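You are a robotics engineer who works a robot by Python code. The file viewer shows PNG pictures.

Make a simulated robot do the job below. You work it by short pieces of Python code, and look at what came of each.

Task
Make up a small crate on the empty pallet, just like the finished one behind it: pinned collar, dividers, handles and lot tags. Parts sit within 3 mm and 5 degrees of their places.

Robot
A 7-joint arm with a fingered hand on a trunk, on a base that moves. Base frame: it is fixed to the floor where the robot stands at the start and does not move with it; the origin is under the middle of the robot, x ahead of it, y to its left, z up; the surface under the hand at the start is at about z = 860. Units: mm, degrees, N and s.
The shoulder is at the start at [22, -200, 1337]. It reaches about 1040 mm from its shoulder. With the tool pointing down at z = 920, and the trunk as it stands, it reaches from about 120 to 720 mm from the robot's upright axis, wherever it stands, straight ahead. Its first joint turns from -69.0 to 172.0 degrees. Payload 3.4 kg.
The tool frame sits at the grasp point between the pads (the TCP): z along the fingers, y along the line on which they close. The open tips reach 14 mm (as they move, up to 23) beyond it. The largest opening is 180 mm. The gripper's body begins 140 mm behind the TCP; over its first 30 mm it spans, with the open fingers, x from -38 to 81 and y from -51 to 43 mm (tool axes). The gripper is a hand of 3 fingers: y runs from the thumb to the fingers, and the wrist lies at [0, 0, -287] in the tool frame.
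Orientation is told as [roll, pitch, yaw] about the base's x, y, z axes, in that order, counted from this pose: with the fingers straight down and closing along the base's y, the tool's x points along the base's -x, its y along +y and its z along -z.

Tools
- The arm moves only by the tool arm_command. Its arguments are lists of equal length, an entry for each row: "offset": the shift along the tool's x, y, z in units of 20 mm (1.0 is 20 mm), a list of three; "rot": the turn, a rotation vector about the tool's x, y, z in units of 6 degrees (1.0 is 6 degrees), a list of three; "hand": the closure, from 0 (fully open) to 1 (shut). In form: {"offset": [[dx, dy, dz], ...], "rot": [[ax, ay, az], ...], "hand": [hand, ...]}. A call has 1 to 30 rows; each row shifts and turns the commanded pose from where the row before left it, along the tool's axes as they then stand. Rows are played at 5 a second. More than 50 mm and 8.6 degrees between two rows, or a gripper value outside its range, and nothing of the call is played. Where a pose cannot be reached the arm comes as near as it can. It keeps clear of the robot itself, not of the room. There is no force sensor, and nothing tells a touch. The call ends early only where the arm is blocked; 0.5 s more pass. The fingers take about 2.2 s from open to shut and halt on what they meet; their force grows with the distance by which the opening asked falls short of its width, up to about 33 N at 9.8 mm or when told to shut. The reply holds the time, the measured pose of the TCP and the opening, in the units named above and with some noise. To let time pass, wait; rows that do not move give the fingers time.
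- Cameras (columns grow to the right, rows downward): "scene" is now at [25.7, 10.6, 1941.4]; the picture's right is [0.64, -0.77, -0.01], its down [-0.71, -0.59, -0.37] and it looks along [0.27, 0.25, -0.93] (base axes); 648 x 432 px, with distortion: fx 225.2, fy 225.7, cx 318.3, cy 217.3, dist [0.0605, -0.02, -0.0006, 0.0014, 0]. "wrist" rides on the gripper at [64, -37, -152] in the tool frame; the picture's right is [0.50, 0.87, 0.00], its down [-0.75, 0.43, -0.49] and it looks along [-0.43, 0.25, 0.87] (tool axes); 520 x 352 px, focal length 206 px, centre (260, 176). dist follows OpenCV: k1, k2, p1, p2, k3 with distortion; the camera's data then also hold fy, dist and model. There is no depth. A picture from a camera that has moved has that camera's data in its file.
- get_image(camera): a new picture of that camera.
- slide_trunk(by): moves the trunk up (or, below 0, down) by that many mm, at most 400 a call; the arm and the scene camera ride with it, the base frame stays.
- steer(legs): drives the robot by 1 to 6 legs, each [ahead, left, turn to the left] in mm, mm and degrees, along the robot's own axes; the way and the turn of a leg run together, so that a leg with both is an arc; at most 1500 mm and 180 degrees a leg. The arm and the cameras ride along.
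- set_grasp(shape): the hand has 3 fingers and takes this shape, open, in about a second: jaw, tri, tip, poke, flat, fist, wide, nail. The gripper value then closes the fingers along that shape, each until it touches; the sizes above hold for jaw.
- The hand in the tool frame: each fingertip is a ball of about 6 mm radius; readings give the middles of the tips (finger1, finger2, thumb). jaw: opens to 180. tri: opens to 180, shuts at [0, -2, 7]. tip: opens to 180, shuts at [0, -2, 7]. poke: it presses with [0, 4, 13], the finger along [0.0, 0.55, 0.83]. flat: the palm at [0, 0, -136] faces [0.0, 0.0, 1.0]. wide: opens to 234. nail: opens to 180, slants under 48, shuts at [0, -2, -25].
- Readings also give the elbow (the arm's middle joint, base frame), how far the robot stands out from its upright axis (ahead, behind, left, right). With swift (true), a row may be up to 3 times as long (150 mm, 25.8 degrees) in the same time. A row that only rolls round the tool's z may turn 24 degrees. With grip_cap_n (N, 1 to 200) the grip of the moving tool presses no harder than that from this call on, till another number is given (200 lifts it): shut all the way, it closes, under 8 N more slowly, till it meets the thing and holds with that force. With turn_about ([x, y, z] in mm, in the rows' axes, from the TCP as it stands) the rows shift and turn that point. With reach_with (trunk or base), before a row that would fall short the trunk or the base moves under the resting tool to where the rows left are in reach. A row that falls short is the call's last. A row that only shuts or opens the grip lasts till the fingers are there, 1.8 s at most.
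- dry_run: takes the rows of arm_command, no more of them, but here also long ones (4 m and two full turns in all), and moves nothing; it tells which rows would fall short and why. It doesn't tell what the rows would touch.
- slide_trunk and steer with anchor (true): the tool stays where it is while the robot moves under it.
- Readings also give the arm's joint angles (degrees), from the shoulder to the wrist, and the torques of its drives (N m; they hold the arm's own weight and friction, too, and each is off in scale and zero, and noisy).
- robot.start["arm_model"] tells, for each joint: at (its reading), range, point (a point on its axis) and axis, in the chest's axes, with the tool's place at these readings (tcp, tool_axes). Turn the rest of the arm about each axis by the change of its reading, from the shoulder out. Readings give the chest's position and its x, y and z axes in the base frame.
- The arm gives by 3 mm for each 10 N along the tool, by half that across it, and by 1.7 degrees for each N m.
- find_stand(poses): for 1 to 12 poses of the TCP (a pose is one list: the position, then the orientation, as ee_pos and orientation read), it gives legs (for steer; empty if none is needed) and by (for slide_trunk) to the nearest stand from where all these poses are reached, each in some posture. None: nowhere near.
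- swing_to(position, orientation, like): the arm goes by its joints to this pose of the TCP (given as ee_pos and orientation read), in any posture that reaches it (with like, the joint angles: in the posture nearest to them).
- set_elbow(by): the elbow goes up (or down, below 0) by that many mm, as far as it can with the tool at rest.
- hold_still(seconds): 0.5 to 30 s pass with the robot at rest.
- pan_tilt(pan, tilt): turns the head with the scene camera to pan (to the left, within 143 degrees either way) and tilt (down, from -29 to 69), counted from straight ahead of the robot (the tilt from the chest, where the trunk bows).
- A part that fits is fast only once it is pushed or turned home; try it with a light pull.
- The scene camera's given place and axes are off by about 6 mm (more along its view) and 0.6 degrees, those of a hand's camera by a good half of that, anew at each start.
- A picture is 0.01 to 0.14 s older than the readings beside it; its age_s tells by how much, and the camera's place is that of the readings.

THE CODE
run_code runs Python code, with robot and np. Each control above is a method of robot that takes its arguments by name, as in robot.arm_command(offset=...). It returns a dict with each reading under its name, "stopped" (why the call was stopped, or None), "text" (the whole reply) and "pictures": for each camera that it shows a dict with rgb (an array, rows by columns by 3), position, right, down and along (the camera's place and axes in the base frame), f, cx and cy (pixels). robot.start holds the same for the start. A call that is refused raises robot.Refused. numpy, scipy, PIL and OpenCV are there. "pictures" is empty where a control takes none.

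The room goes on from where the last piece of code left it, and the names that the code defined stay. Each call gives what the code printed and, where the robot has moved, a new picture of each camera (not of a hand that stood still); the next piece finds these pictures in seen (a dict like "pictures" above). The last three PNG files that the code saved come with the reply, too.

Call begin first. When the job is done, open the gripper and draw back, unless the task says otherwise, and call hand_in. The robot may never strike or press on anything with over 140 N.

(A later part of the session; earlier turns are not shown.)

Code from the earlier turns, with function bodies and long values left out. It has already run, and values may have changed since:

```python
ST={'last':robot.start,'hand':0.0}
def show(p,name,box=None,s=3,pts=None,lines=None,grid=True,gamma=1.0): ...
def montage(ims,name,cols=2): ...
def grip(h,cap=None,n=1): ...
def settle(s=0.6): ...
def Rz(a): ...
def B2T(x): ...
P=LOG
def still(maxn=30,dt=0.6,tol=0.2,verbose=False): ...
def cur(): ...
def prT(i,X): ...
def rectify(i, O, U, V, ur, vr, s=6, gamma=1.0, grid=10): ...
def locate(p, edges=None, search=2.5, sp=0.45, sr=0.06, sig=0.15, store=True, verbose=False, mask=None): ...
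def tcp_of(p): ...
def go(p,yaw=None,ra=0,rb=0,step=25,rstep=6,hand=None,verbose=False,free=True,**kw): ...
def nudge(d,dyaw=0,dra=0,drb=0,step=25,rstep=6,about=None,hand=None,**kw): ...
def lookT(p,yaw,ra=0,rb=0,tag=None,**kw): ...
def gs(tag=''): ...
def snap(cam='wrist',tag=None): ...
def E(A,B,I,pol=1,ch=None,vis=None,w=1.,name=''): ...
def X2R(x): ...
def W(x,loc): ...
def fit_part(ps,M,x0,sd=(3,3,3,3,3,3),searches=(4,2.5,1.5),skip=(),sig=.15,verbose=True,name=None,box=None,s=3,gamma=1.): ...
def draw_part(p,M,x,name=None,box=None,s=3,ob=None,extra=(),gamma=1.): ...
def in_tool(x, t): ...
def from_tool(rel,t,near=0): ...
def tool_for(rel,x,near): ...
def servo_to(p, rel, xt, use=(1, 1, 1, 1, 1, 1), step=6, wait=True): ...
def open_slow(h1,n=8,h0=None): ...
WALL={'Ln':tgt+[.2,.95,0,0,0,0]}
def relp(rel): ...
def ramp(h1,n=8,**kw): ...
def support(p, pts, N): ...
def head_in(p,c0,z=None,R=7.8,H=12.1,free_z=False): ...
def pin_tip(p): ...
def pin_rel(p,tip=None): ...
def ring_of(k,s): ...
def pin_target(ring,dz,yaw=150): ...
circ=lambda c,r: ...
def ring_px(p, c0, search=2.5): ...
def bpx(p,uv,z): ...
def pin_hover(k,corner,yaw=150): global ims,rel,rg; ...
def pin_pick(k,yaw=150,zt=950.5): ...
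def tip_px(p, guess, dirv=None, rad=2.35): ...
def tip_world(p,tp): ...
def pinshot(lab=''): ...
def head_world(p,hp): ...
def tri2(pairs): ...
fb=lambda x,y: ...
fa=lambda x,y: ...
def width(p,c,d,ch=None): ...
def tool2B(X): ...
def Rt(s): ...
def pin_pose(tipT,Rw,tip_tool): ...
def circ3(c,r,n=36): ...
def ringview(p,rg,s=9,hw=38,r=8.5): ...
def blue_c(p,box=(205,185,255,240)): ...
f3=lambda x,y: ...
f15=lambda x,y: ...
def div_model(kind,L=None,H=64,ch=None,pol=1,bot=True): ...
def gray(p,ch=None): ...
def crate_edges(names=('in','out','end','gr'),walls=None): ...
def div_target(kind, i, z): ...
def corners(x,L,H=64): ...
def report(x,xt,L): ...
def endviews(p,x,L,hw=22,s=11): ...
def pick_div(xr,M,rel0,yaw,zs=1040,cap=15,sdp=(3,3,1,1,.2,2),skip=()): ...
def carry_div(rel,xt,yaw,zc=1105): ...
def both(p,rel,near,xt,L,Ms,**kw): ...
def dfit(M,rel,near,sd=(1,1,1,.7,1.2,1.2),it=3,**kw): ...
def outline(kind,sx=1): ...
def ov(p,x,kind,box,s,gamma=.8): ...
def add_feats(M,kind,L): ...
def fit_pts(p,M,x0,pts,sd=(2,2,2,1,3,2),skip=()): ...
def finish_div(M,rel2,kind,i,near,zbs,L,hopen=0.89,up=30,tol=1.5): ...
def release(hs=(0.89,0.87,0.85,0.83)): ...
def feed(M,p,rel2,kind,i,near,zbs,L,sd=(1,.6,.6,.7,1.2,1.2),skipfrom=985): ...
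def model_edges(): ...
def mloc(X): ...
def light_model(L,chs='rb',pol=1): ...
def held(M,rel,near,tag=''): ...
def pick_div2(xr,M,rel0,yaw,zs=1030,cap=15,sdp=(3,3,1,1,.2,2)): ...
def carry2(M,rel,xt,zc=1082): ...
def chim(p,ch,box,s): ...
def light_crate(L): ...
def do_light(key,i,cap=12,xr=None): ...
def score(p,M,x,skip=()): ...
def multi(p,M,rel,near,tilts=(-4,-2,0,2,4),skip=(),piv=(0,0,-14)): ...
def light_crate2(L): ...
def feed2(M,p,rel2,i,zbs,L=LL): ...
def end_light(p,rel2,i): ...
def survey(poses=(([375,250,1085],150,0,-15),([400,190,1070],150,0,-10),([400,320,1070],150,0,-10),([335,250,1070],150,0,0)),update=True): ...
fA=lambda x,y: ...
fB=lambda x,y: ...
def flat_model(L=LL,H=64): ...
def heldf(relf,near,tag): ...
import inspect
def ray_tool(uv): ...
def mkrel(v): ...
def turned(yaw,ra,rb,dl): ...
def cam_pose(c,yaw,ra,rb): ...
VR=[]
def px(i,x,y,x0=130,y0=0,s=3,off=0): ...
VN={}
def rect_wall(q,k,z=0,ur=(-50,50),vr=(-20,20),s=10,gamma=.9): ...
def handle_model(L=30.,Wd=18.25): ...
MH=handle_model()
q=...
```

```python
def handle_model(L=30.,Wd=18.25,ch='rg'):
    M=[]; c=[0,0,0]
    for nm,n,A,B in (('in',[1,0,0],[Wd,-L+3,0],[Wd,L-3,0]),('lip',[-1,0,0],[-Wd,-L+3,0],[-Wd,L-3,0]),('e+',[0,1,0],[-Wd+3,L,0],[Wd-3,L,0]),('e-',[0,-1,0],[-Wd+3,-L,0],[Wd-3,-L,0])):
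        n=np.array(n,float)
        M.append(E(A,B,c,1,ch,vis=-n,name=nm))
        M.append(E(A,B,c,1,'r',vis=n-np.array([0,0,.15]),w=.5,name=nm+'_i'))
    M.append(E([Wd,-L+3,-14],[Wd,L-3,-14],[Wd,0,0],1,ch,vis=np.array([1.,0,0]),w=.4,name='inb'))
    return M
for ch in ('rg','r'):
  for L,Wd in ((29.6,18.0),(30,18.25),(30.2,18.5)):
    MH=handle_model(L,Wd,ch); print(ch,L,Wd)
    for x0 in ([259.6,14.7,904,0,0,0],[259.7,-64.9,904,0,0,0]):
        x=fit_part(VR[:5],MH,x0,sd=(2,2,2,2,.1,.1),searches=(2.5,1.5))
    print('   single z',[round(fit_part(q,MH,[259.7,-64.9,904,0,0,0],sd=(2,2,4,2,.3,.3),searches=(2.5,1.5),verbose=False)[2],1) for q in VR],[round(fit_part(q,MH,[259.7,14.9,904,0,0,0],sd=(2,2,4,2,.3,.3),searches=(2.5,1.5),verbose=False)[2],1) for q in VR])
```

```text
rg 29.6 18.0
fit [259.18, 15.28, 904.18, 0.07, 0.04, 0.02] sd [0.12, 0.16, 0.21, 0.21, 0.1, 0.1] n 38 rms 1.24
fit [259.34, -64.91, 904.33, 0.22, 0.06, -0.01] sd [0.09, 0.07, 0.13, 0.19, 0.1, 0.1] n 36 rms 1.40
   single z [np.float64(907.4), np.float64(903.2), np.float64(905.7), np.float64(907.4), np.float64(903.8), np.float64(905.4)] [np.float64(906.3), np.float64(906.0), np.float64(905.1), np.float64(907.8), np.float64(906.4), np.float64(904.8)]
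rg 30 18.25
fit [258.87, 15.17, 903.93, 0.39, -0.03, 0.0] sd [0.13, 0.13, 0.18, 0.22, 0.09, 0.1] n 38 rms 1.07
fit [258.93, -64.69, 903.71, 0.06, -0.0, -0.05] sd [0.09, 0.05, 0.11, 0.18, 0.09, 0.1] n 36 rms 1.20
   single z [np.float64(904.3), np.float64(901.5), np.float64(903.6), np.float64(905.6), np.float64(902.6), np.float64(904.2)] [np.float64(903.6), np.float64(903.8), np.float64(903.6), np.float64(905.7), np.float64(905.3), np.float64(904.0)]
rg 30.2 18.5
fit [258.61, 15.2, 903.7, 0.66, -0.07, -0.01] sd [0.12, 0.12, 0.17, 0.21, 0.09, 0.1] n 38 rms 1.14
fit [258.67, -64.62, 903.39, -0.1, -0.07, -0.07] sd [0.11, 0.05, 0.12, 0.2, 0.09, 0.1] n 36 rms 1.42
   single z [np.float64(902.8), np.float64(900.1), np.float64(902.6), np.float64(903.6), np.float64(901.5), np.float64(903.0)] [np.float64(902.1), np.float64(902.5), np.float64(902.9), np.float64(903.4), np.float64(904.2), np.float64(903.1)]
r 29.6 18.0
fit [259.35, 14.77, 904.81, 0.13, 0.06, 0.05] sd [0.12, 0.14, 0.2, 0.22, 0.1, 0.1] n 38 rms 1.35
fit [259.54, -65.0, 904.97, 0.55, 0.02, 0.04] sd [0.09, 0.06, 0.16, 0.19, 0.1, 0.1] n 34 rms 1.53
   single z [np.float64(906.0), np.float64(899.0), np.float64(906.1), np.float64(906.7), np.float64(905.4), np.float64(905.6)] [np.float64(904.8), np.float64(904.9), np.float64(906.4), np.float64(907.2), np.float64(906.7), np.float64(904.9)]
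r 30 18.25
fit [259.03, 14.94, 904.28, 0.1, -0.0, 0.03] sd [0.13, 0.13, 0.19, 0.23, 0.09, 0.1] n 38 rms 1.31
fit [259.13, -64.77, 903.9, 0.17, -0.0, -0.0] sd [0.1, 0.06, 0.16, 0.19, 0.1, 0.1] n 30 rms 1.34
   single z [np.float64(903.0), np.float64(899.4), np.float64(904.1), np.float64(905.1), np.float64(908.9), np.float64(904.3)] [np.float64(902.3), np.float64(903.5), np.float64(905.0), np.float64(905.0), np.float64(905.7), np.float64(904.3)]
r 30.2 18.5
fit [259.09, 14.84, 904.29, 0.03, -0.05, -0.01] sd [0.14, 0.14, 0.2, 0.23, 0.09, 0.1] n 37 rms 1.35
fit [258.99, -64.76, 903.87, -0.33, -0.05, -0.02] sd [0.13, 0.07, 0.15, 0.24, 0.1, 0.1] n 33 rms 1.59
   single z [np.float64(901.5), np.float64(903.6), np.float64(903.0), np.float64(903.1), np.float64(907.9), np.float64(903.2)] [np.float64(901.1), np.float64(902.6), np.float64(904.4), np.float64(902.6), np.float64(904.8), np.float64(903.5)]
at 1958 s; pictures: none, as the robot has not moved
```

```python
MH=handle_model(30,18.25,'rg')
HR={'H1':np.array([259.0,15.1,903.9,0,0,0]),'H2':np.array([259.0,-64.8,903.8,0,0,0])}
RELH=(np.array([0,-9.5,-0.3]),Rz(-90))
def hpre(key):
    xr=HR[key]; t=cur()
    go([t[0],t[1],max(t[2],1050)],t[3],step=20)
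    t1=tool_for(RELH,xr,90); grip(0.58)
    go([t1[0],t1[1]-(20 if key=='H1' else 0),1050],90,0,0,step=25,rstep=8)
    go([t1[0],t1[1],935],90,0,0,step=20,verbose=True)
    p=snap(); x=fit_part(p,MH,xr,sd=(2,2,.7,1,.2,.2),searches=(2.5,1.5)); print('hover',relp(in_tool(x,tcp_of(p))))
    servo_to(p,RELH,np.r_[x[:2],xr[2],xr[3:]],use=(1,1,1,1,0,0),step=6)
    p=snap(); x=fit_part(p,MH,x,sd=(2,2,.7,1,.2,.2),searches=(2.5,1.5)); r=in_tool(x,tcp_of(p)); print('down',relp(r),cur()); gs()
    return p,x,r
p,x,rel=hpre('H2')
draw_part(p,MH,x,'a.png',(160,70,360,250),5)
```

```text
t 1967.0 [250.5 -64.9 934.6  90.   -0.3   0.1] off [ 1.  -0.1 -0.4 -0.  -0.3  0.1] j [78, 65, -96, 124, -104, 79, 60]
fit [259.17, -64.64, 903.68, 0.01, -0.04, -0.03] sd [0.15, 0.22, 0.47, 0.27, 0.19, 0.2] n 8 rms 0.43
hover [0.29, -9.21, -30.32, -89.94, -0.18, -0.22]
fit [259.29, -63.91, 903.59, 0.02, -0.04, -0.04] sd [0.13, 0.2, 0.39, 0.23, 0.19, 0.2] n 8 rms 0.14
down [0.52, -9.39, -0.82, -90.0, -0.18, -0.2] [250.  -64.2 905.4  90.   -0.3   0.1]
 w 75.0 tips [[38.4, 22.4, 7.8], [-38.1, 22.3, 8.1], [-0.2, -43.8, 6.3]]
at 1970 s; pictures: scene, wrist, a.png
```

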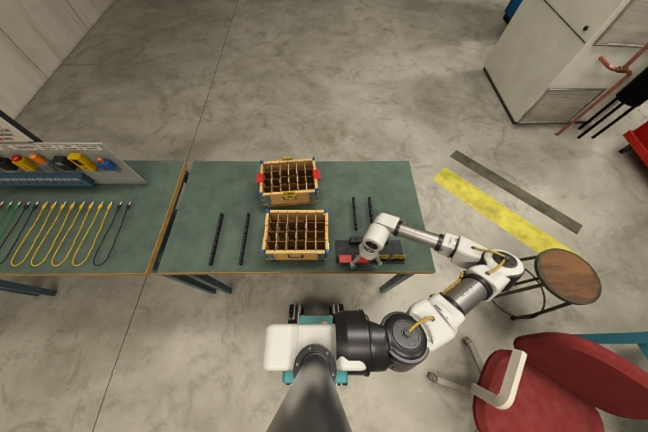

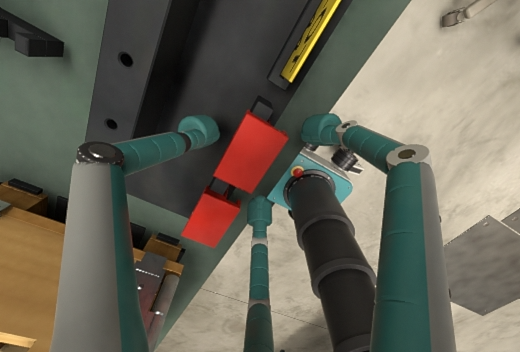

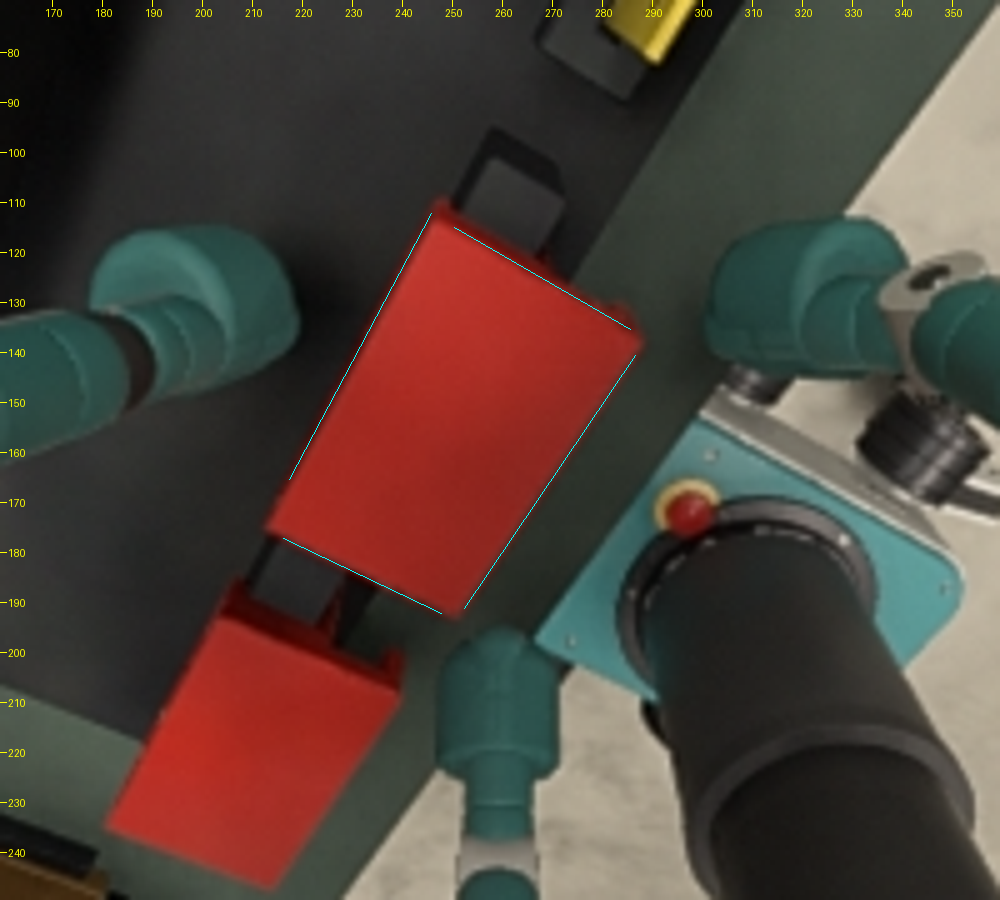

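```python
nudge([0,0.4,-1.0],step=3); still(dt=.5)
ramp(0.68,n=4,grip_cap_n=7); settle(.6); gs(); p=snap(); ims=[show(p,None,(180,90,340,230),4,gamma=.8)]
ramp(0.76,n=5,grip_cap_n=7); settle(.6); gs(); p=snap(); ims.append(show(p,None,(180,90,340,230),4,gamma=.8))
ramp(1.0,n=5,grip_cap_n=7); settle(.8); gs()
def hheld(rel,near,tag='',sd=(2,2,2,2,2,2)):
    p=snap(); t=tcp_of(p); x=fit_part(p,MH,from_tool(rel,t,near),verbose=False,sd=sd,searches=(3,1.5)); r=in_tool(x,t)
    print('  ',tag,'w',ST['last']['grip_width'],ST['last']['fingertips'],'rel',relp(r),'sd',fit_part.sd.round(2).tolist()); return p,x,r
p,x,rel=hheld(rel,0,'grip'); ims.append(draw_part(p,MH,x,None,(180,90,340,230),4,gamma=.8))
montage(ims,'a.png',3)
```

```text
w 59.5 tips [[30.4, 17.2, 7.0], [-31.3, 18.0, 7.4], [0.4, -36.1, 6.3]]
 w 45.1 tips [[19.2, 12.0, 5.8], [-18.5, 11.8, 5.9], [-0.1, -31.8, 6.9]]
 w 44.6 tips [[19.2, 12.0, 5.8], [-18.5, 11.8, 5.9], [-0.1, -31.8, 6.9]]
   grip w 44.6 [[19.2, 12.0, 5.8], [-18.5, 11.8, 5.9], [-0.1, -31.8, 6.9]] rel [0.77, -9.02, -1.57, -89.71, -1.34, -0.77] sd [0.33, 0.32, 0.88, 0.44, 0.86, 1.12]
at 1977 s; pictures: scene, wrist, a.png
```

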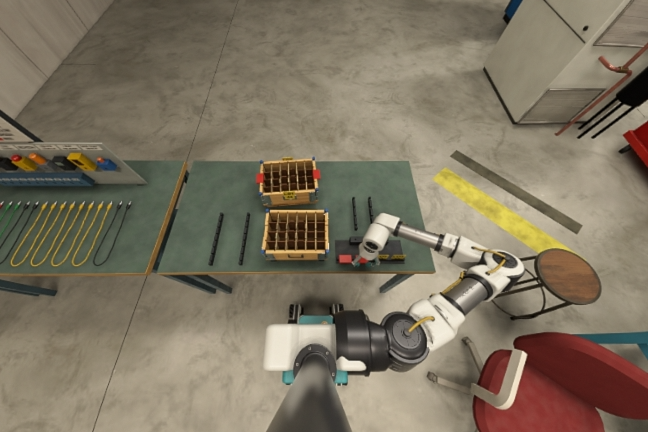

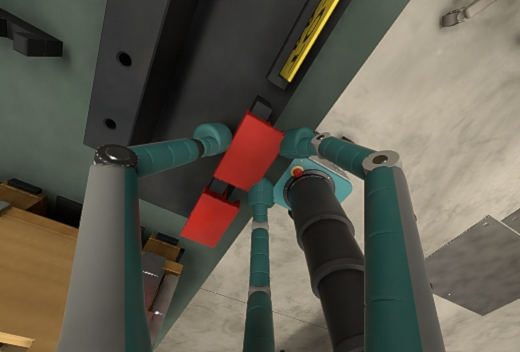

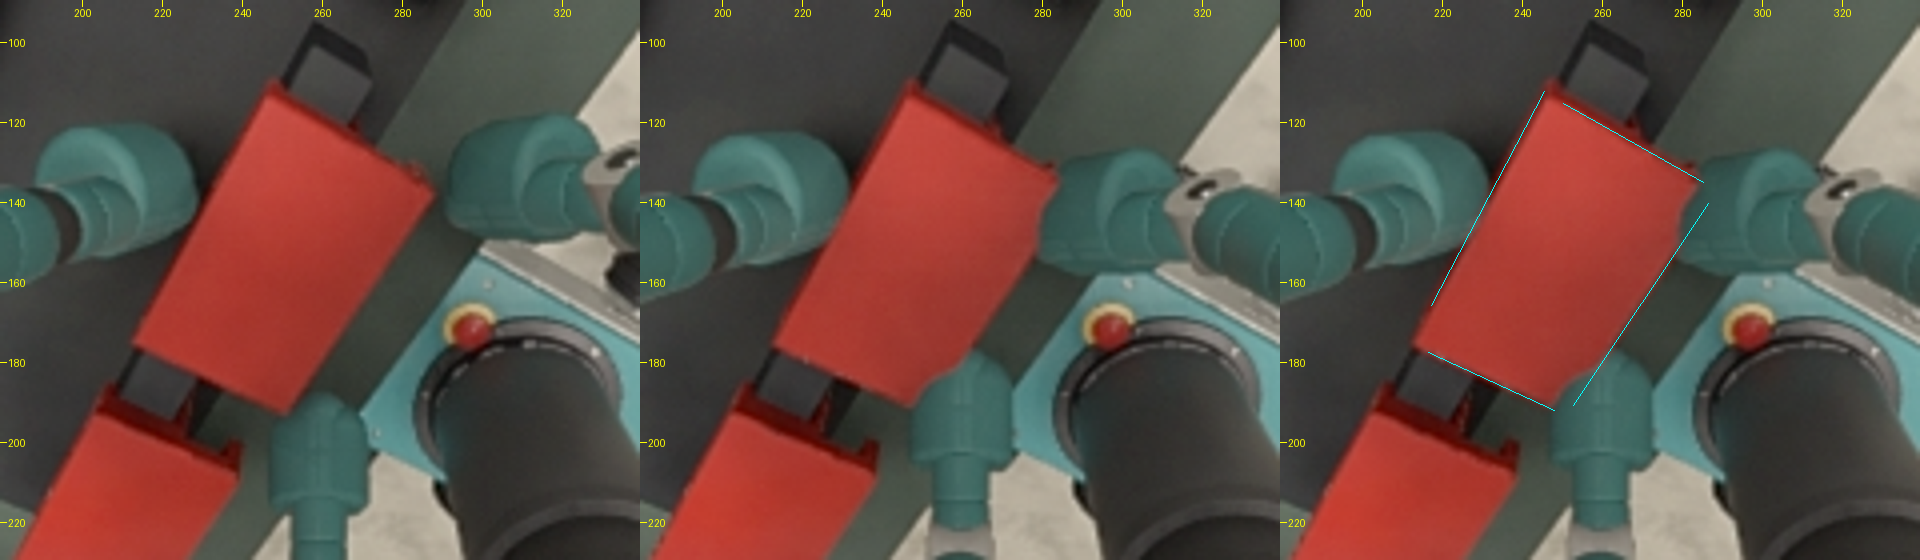

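```python
ims=[]
nudge([0,0,10],step=3); still(dt=.5)
p,x,rel=hheld(rel,0,'lift10'); ims.append(draw_part(p,MH,x,None,(180,90,340,230),4,gamma=.8)); print(ST['last']['joint torques'])
nudge([0,0,35],step=6); still(dt=.5)
p,x,rel=hheld(rel,0,'lift45'); ims.append(draw_part(p,MH,x,None,(180,90,340,230),4,gamma=.8))
settle(2)
p,x,rel=hheld(rel,0,'wait'); ims.append(draw_part(p,MH,x,None,(180,90,340,230),4,gamma=.8))
montage(ims,'a.png',3)
```

```text
lift10 w 44.6 [[19.2, 12.0, 5.8], [-18.5, 11.8, 5.9], [-0.1, -31.8, 6.9]] rel [0.81, -8.95, -1.75, -89.69, -1.92, -0.83] sd [0.32, 0.31, 0.86, 0.45, 0.84, 1.11]
[19.74, 2.93, 6.08, 4.68, 0.6, 0.0, 0.02]
   lift45 w 44.6 [[19.2, 12.0, 5.8], [-18.5, 11.8, 5.9], [-0.1, -31.8, 6.9]] rel [0.91, -8.96, -2.01, -89.84, -1.72, -0.09] sd [0.38, 0.34, 0.9, 0.44, 1.01, 1.59]
   wait w 44.6 [[19.2, 12.0, 5.8], [-18.5, 11.8, 5.9], [-0.1, -31.8, 6.9]] rel [0.91, -9.02, -1.92, -89.83, -1.46, -0.07] sd [0.38, 0.34, 0.9, 0.43, 1.02, 1.58]
at 1984 s; pictures: scene, wrist, a.png
```

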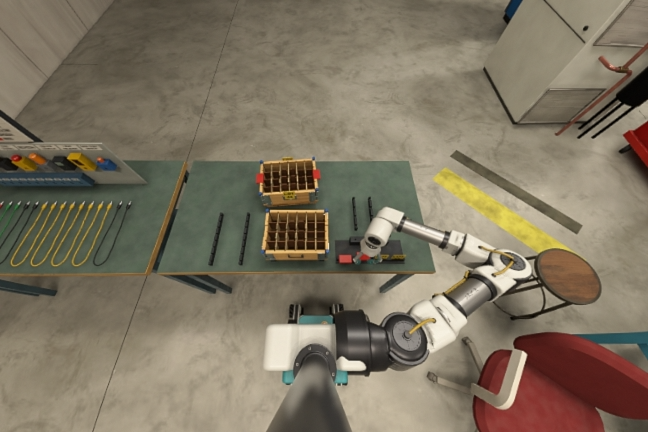

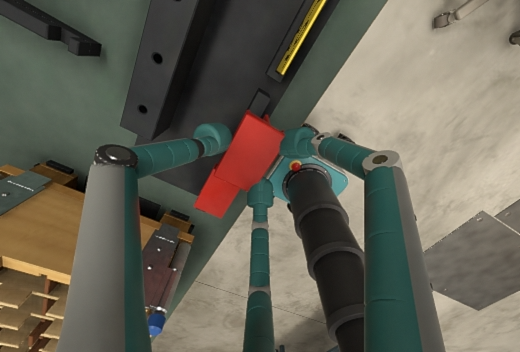

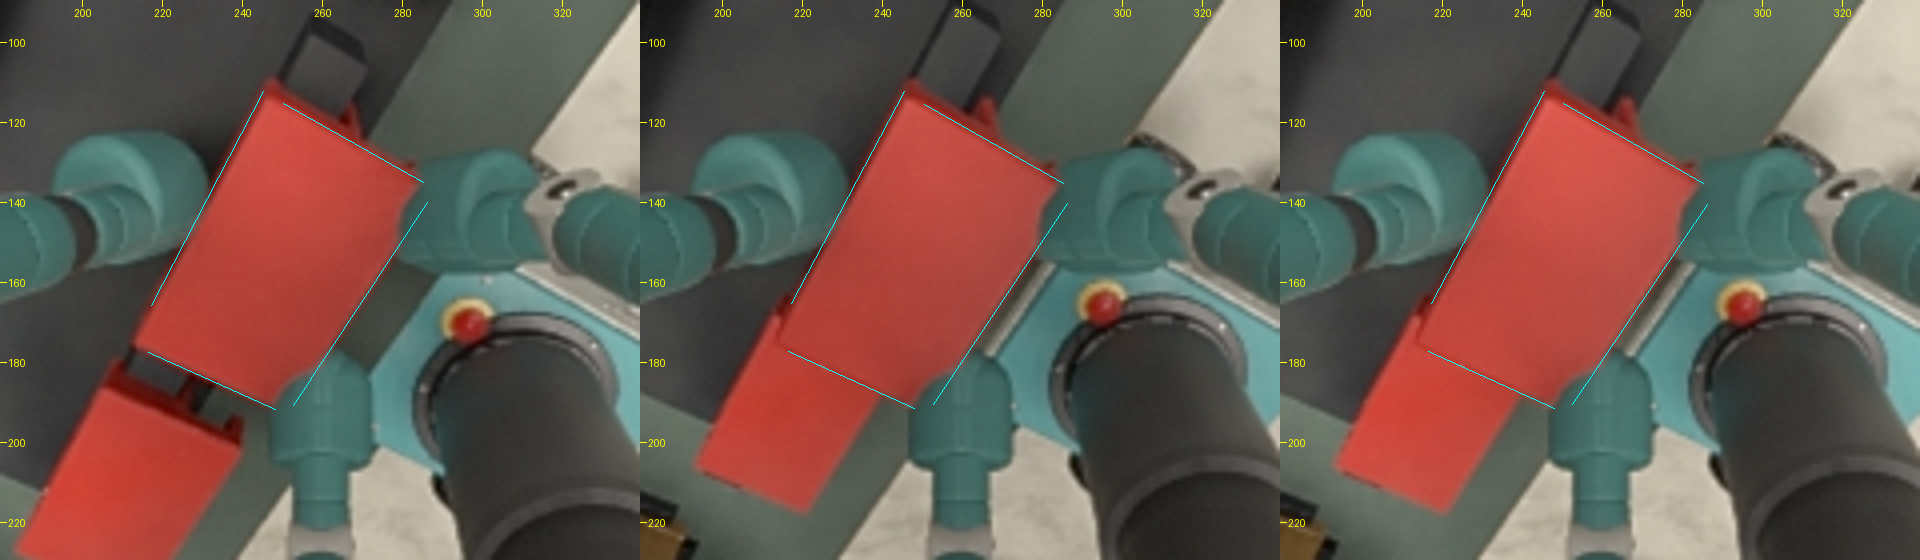

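```python
ids=[q['id'] for q in P[-8:]]; print(ids)
for q in P[-8:-3]:
    t=tcp_of(q); x=fit_part(q,MH,HR['H2'],sd=(2,2,2,2,2,2),searches=(3,1.5),verbose=False); print(q['id'],x.round(2),relp(in_tool(x,t)),t.round(2))
def htarget(k,dz):
    w=WALL[k]; c=W(w,[-7.8,0,0]); return np.r_[np.ravel(c)[:2],w[2]+dz,w[3],0,0]
relH=mkrel([0.6,-9.2,-1.0,-89.8,-0.5,-0.3])
go([290,-50,1000],90,0,0,step=10)
go([367,20,1050],180,0,0,step=12,rstep=5,verbose=True)
p,x,rel=hheld(relH,90,'turned',sd=(1,1,1,1,.5,.5))
xt=htarget('Sr',45); t1=tool_for(relH,xt,180); print(xt,t1)
go(t1[:3],*t1[3:],step=10,verbose=True)
def hfit(rel,near,xt,sd=(1,1,.7,.7,.4,.4)):
    p=snap(); locate(p,crate_edges(('in','out','gr')),search=2.0); t=tcp_of(p)
    x=fit_part(p,MH,from_tool(rel,t,near),verbose=False,sd=sd,searches=(2.5,1.5)); r=in_tool(x,t); xa=from_tool(rel,t,near)
    R=X2R(xt)
    print('  rel',relp(r),'d',p['d'][:3].round(2).tolist(),ST['last']['fingertips'])
    print('  err fit',((x[:3]-xt[:3])@R).round(2).tolist(),(x[3:]-xt[3:]).round(2).tolist(),' fixed rel',((xa[:3]-xt[:3])@R).round(2).tolist(),(xa[3:]-xt[3:]).round(2).tolist())
    return p,x,r
p,x,rel=hfit(relH,90,xt)
draw_part(p,MH,x,'a.png',(160,50,360,250),5,gamma=.8)
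```

```text
[509, 510, 511, 512, 513, 514, 515, 516]
509 [259.1 -64.6 903.8   0.   -0.4  -0.7] [0.31, -9.16, -30.23, -89.94, -0.87, 0.13] [250.  -64.8 934.   90.   -0.3   0.1]
510 [259.2 -63.9 903.5  -0.    0.   -0.2] [0.54, -9.36, -0.9, -90.03, -0.3, -0.26] [249.9 -64.4 904.4  90.   -0.2   0.1]
511 [259.2 -63.9 903.6   0.1  -0.1  -0.1] [0.57, -9.34, -0.83, -89.94, -0.23, -0.14] [249.9 -64.4 904.4  90.   -0.2   0.1]
512 [258.2 -64.  903.3   0.2   0.4  -1.5] [0.78, -9.0, -1.48, -89.79, -1.58, -0.61] [249.2 -64.8 904.8  90.   -0.3   0.1]
513 [258.3 -64.  903.3   0.3   0.5  -1.2] [0.76, -9.03, -1.56, -89.7, -1.3, -0.77] [249.3 -64.8 904.9  90.   -0.2   0.1]
t 1992.3 [ 366.7   19.5 1051.6  180.     0.3    0.2] off [-0.3 -0.5  1.6 -0.   0.3  0.2] j [89, 47, -89, 105, -91, 90, -31]
   turned w 43.0 [[16.7, 13.2, 6.0], [-17.5, 12.2, 5.8], [0.0, -30.7, 6.4]] rel [1.21, -8.08, 0.23, -89.73, -0.39, -0.83] sd [0.26, 0.21, 0.56, 0.46, 0.48, 0.44]
[ 367.6   99.  1040.4   89.8    0.     0. ] [ 368.2   89.8 1041.5  179.6   -0.5   -0.3]
t 1995.3 [ 369.1   90.3 1042.1  179.8   -0.1   -0.2] off [0.9 0.5 0.6 0.2 0.4 0.1] j [88, 36, -89, 102, -92, 90, -24]
  rel [1.2, -7.47, -1.91, -89.65, -0.41, 0.03] d [-0.23, 0.19, 0.75] [[16.7, 13.2, 6.0], [-16.2, 12.6, 6.5], [0.0, -30.7, 6.4]]
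  err fit [-1.16, 0.4, -0.39] [0.32, 0.34, -0.19]  fixed rel [0.57, -0.19, 0.52] [0.17, 0.43, 0.14]
at 1995 s; pictures: scene, wrist, a.png
```

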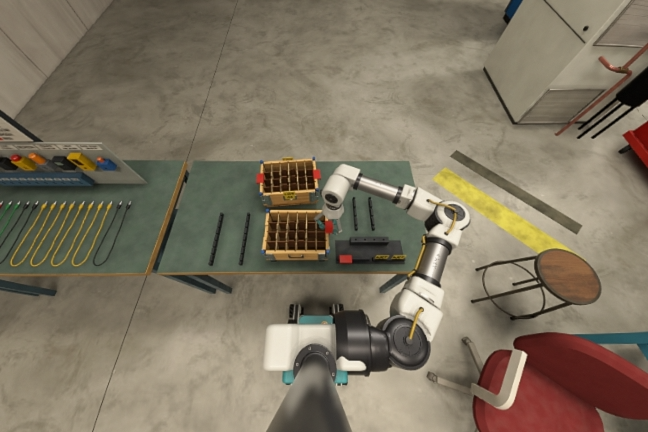

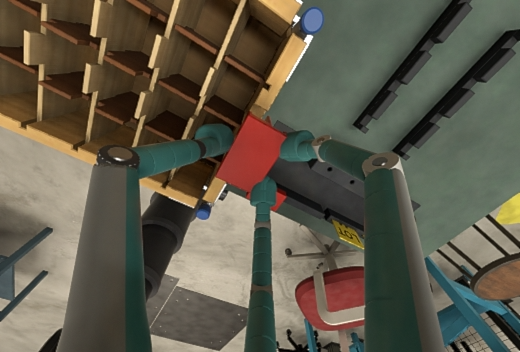

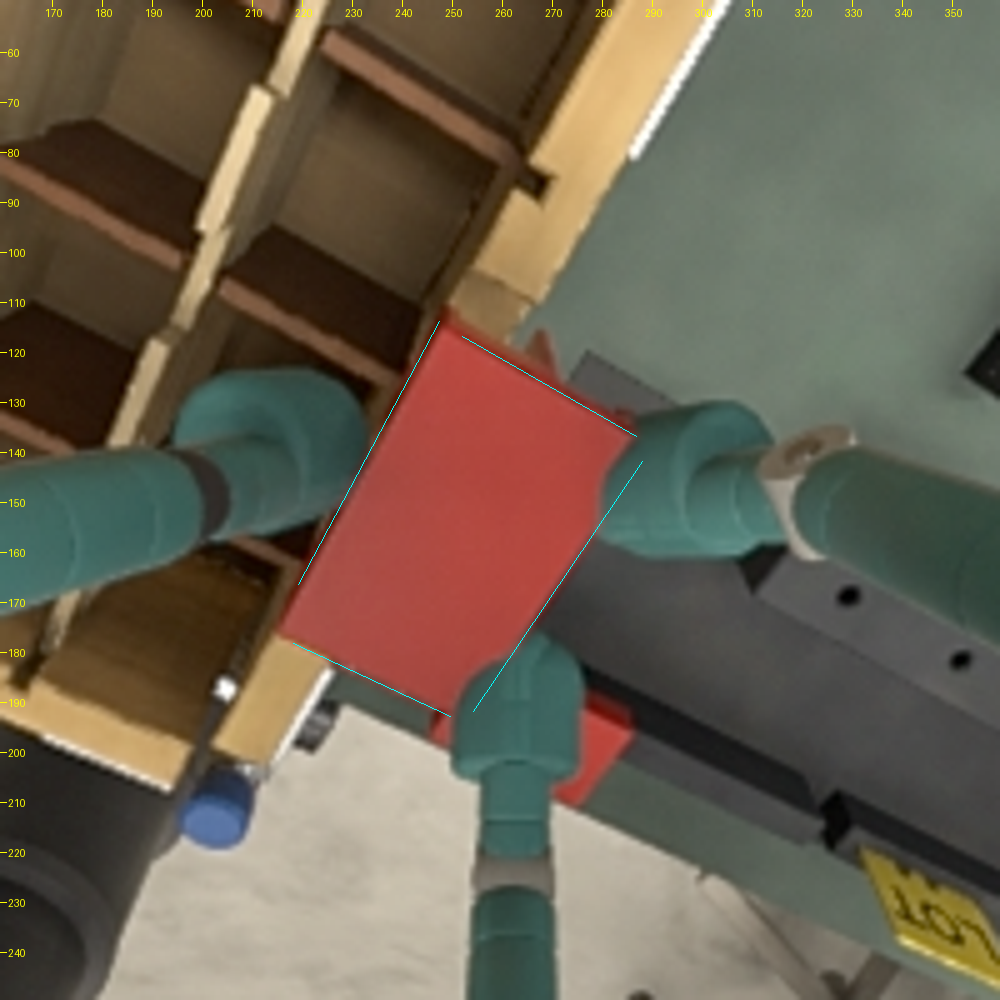

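```python
relH=mkrel([1.2,-7.7,-1.0,-89.7,-0.4,-0.2])
xt=htarget('Sr',17); xo=xt.copy(); xo[:3]=W(xt,[-1.0,0,0])
d=servo_to(p,relH,xo,use=(1,1,1,.8,.6,.6),step=5); print(d)
p,x,rel=hfit(relH,90,xt)
def hprof(x):
    pr=np.array([[18.25,0],[18.25,-14],[15.6,-14],[15.6,-8.5],[-0.2,-8.5],[-0.2,-35],[-3,-35],[-3,-4.5],[-14.2,-4.5],[-14.2,-13],[-18.25,-13],[-18.25,0],[18.25,0]])
    return [W(x,np.c_[pr[:,0],np.full(len(pr),s*30.),pr[:,1]]) for s in (1,-1)]
def notch_lines(k):
    return [W(WALL[k],np.array([[7,s*30.85,-9.3],[7,s*30.85,0],[-7,s*30.85,0],[-7,s*30.85,-9.3],[7,s*30.85,-9.3]])) for s in (1,-1)]
def hov(p,x,k,box=(200,85,300,205),s=8):
    return [show(p,None,box,s,gamma=.8,lines=[prT(p,l) for l in hprof(x)+notch_lines(k)]),show(p,None,box,s,gamma=.8)]
montage(hov(p,x,'Sr'),'a.png',2)
```

```text
[  0.4  -0.1 -28.5  -0.2  -0.2  -0. ]
  rel [1.25, -7.46, -1.99, -89.74, -0.28, 0.04] d [-0.27, 0.02, 0.7] [[16.7, 13.2, 6.0], [-16.2, 12.6, 6.5], [0.0, -30.7, 6.4]]
  err fit [-1.38, 0.34, -1.61] [-0.22, -0.24, -0.08]  fixed rel [-1.13, 0.29, -0.62] [-0.18, -0.12, 0.16]
at 1998 s; pictures: scene, wrist, a.png
```

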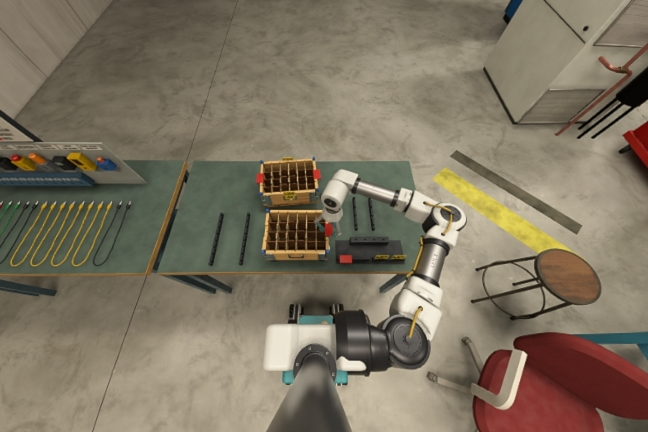

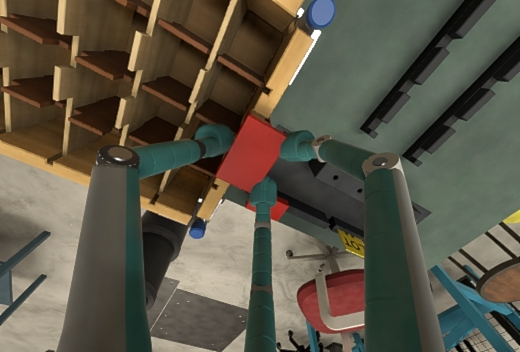

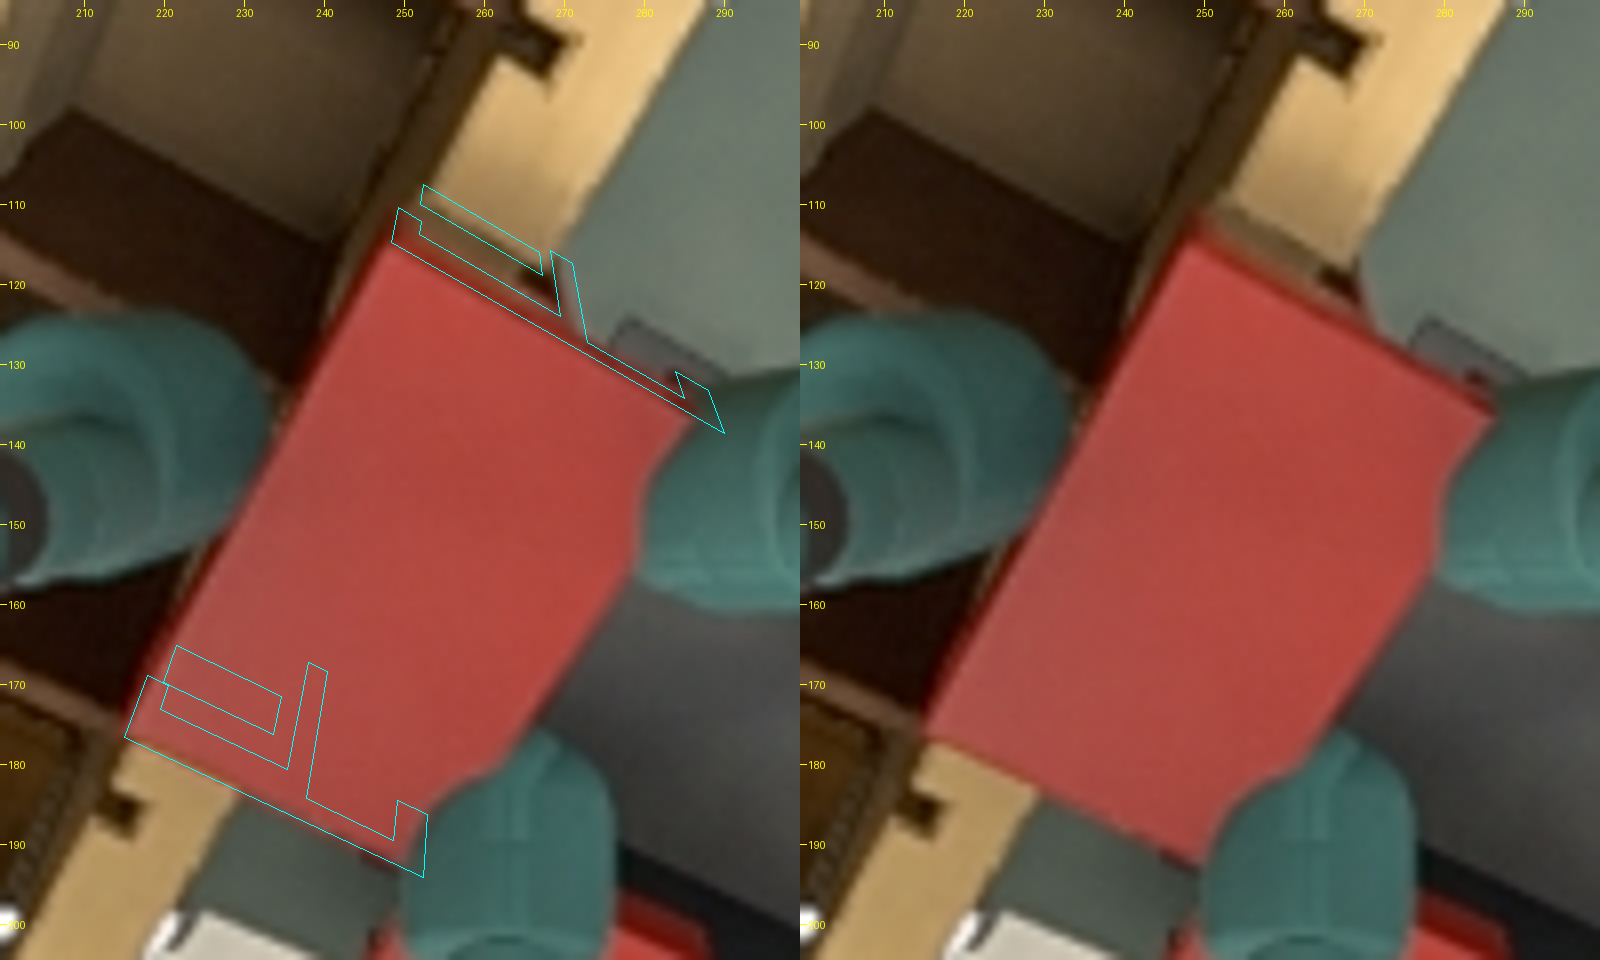

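```python
relH=mkrel([1.25,-7.6,-1.5,-89.73,-0.5,0])
ims=[]
xt=htarget('Sr',11); xo=xt.copy(); xo[:3]=W(xt,[-.2,0,0])
d=servo_to(p,relH,xo,use=(.8,.8,1,.6,.5,.5),step=3); print(d)
p,x,rel=hfit(relH,90,xt); ims+=hov(p,x,'Sr',s=5)[:1]
e=(from_tool(relH,tcp_of(p),90)[:3]-xt[:3])@X2R(xt)
if abs(e[1])<0.65 and abs(e[0])<1.2:
    xt=htarget('Sr',6)
    d=servo_to(p,relH,xt,use=(.5,.5,1,.4,.3,.3),step=2); print(d)
    p,x,rel=hfit(relH,90,xt,sd=(1,1,2,1,1,2)); ims+=hov(p,x,'Sr',s=5)
montage(ims,'a.png',3)
```

```text
[ 0.3  0.8 -4.9  0.1  0.   0. ]
  rel [1.17, -7.69, -1.96, -89.58, -0.38, 0.05] d [-0.34, 0.52, 0.51] [[16.7, 13.2, 6.0], [-16.2, 12.6, 6.5], [0.0, -30.7, 6.4]]
  err fit [-0.58, -0.22, -0.21] [-0.08, -0.11, -0.08]  fixed rel [-0.66, -0.15, 0.25] [-0.23, 0.01, -0.03]
[-0.1  0.3 -5.2  0.1 -0.   0. ]
  rel [1.24, -7.75, -2.07, -89.89, -0.01, -0.07] d [0.36, 0.58, 0.2] [[16.7, 13.2, 6.0], [-16.2, 12.6, 6.5], [0.0, -30.7, 6.4]]
  err fit [-0.6, 0.29, 0.07] [-0.37, -0.55, -0.03]  fixed rel [-0.74, 0.3, 0.64] [-0.21, -0.06, -0.1]
at 2001 s; pictures: scene, wrist, a.png
```

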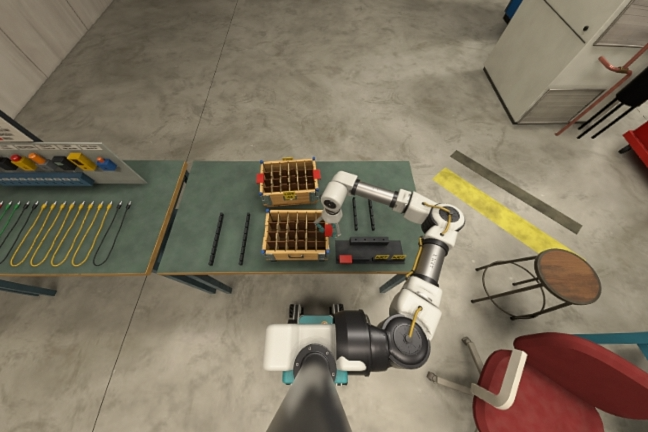

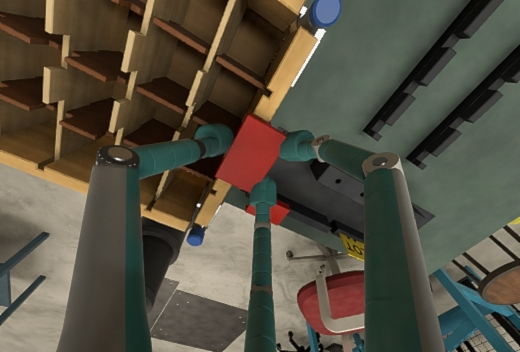

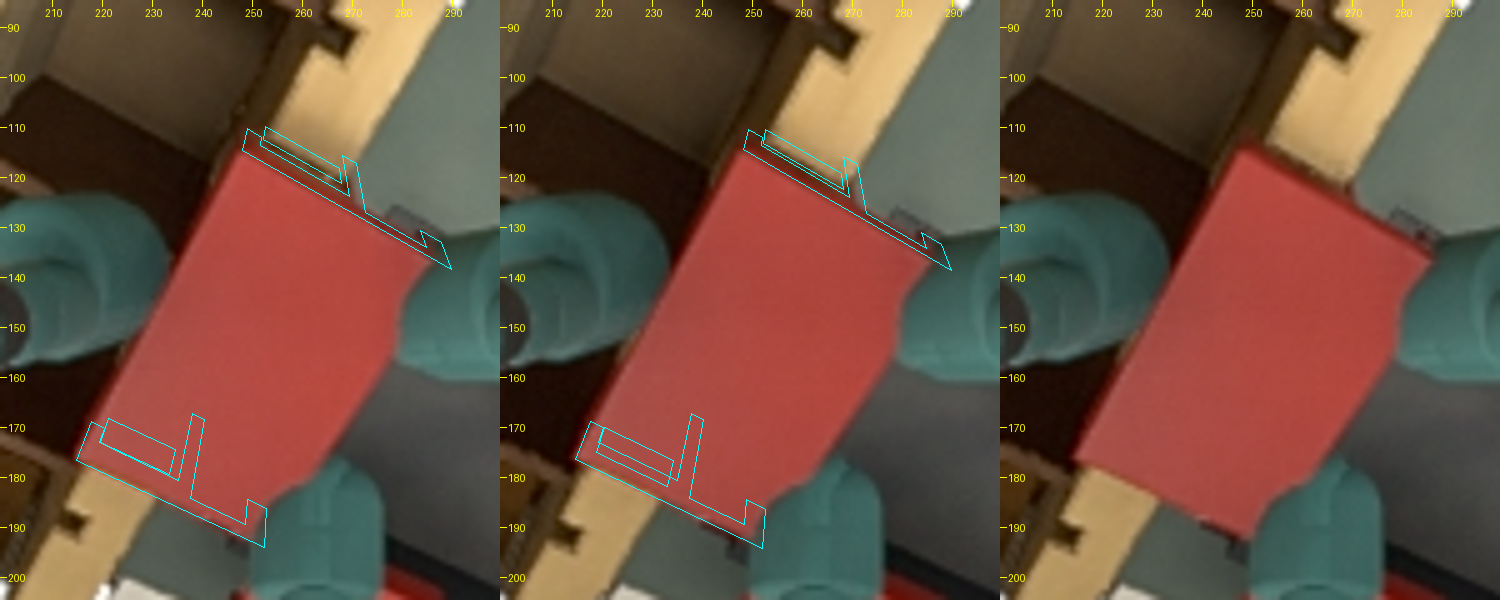

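```python
relH=mkrel([1.22,-7.7,-1.8,-89.73,-0.3,0])
ims=[]
for dz in (2.5,-0.5):
    xt=htarget('Sr',dz)
    d=servo_to(p,relH,xt,use=(.6,.8,1,.4,.3,.3),step=1.5); print(d)
    p,x,rel=hfit(relH,90,xt,sd=(1,1,2,1,1.5,2)); ims+=hov(p,x,'Sr',s=5)[1:]; print(ST['last']['joint torques'],cur(),ST['cmd'])
montage(ims,'a.png',3)
```

```text
[ 0.2  0.5 -3.9  0.1  0.1  0. ]
  rel [1.17, -7.77, -2.06, -89.96, 0.04, -0.45] d [0.15, -0.78, 0.75] [[16.7, 13.2, 6.0], [-16.2, 12.6, 6.5], [0.0, -30.7, 6.4]]
  err fit [-1.01, 0.47, -0.49] [-0.47, -0.57, 0.44]  fixed rel [-1.08, 0.51, -0.22] [-0.23, -0.24, -0.01]
[29.52, 0.49, 7.5, 2.43, 0.66, -0.16, 0.06] [368.7  90.6 998.6 179.3  -0.5   0. ] [369.2  91.6 999.2 179.8  -0.5  -0.2]
[ 0.3  0.9 -2.8  0.1  0.1  0. ]
  rel [1.76, -7.16, -2.12, -89.56, -0.49, 0.19] d [0.0, -1.24, 0.07] [[16.7, 13.2, 6.0], [-17.1, 13.4, 6.4], [-0.2, -29.8, 6.1]]
  err fit [-1.09, 0.16, -0.03] [0.53, -0.11, -0.24]  fixed rel [-0.55, -0.38, 0.29] [0.35, -0.29, -0.05]
[29.25, 0.98, 7.48, 2.74, 0.61, -0.35, 0.05] [369.6  91.5 997.  179.9  -0.5  -0.1] [369.6  92.4 996.4 179.9  -0.4  -0.2]
at 2005 s; pictures: scene, wrist, a.png
```

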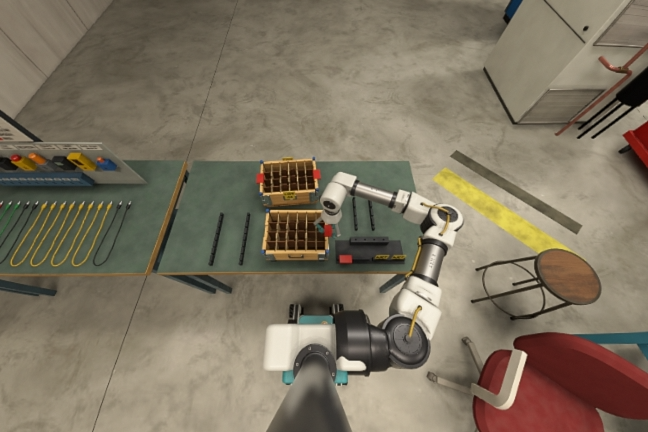

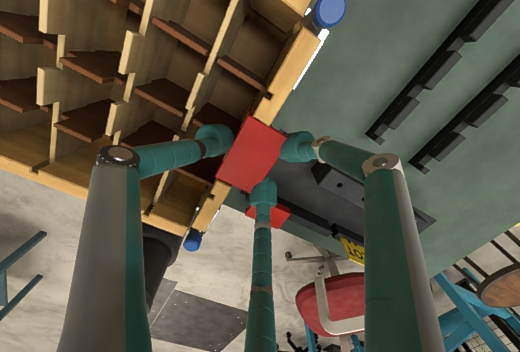

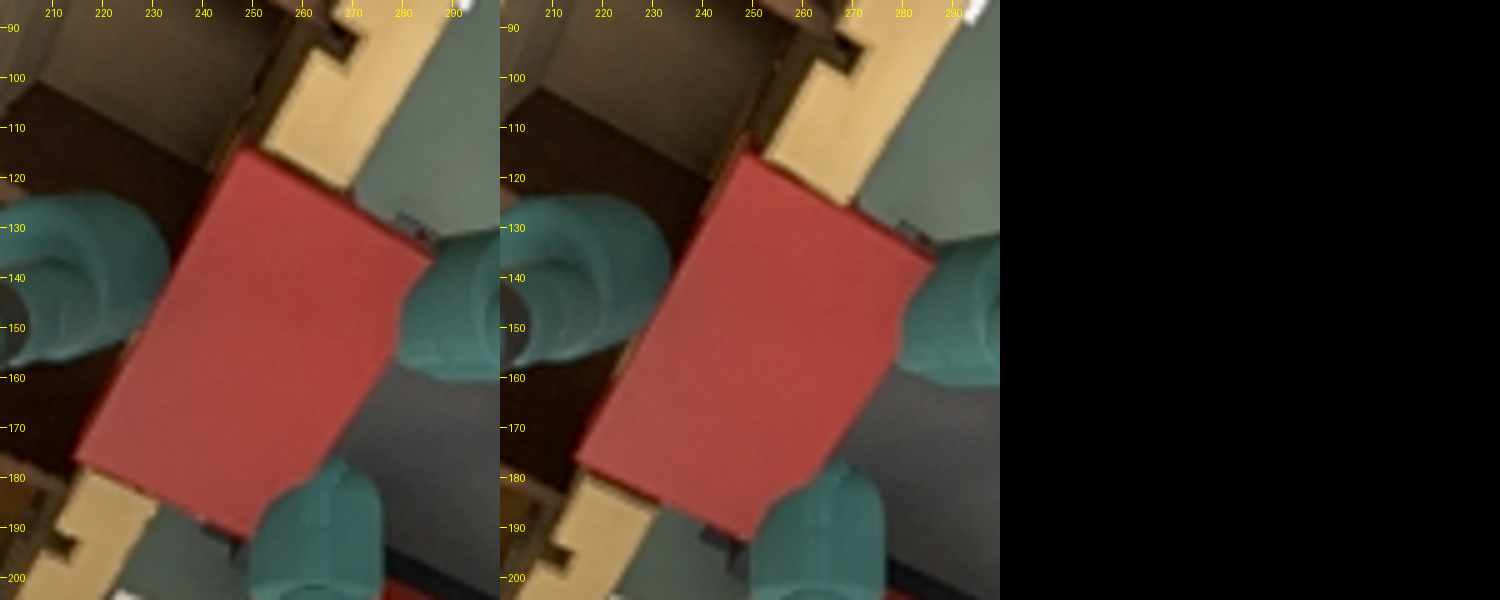

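```python
nudge([0,-0.5,-1.0],step=1); still(dt=.5)
p,x,rel=hfit(relH,90,htarget('Sr',0),sd=(1,1,2,1,1.5,2)); print(ST['last']['joint torques'],cur())
open_slow(0.70,n=5); settle(.8); gs(); open_slow(0.62,n=3); settle(.8); gs()
assert ST['last']['fingertips'][2][1]<-37
nudge([0,0,25],step=6); still(dt=.5)
p=snap(); locate(p,crate_edges(('in','out','gr')),search=2.0)
x=fit_part(p,MH,htarget('Sr',0),sd=(2,2,3,2,2,2),searches=(2.5,1.5)); print((x-htarget('Sr',0)).round(2))
montage(hov(p,x,'Sr',box=(200,70,300,190)),'a.png',2)
```

```text
rel [1.78, -7.08, -1.9, -89.58, -0.72, 0.15] d [-0.03, -0.89, 0.03] [[16.7, 12.9, 4.7], [-16.0, 13.3, 6.5], [-0.2, -29.8, 6.1]]
  err fit [-1.12, 0.2, -0.67] [0.48, 0.15, -0.21]  fixed rel [-0.5, -0.35, -0.58] [0.33, -0.26, -0.06]
[27.78, 0.73, 6.74, 2.35, 0.55, -0.36, 0.0] [369.6  91.2 996.7 179.9  -0.5  -0.1]
 w 49.7 tips [[21.8, 16.1, 5.1], [-21.0, 15.9, 5.9], [-0.2, -33.0, 7.0]]
 w 68.6 tips [[34.4, 20.7, 7.6], [-34.3, 20.1, 7.3], [-0.1, -40.4, 6.9]]
fit [367.63, 98.98, 995.06, 90.22, -0.36, -1.02] sd [0.39, 0.38, 1.16, 0.38, 1.18, 1.04] n 8 rms 0.51
[-0.  -0.  -0.3  0.4 -0.4 -1. ]
at 2014 s; pictures: scene, wrist, a.png
```

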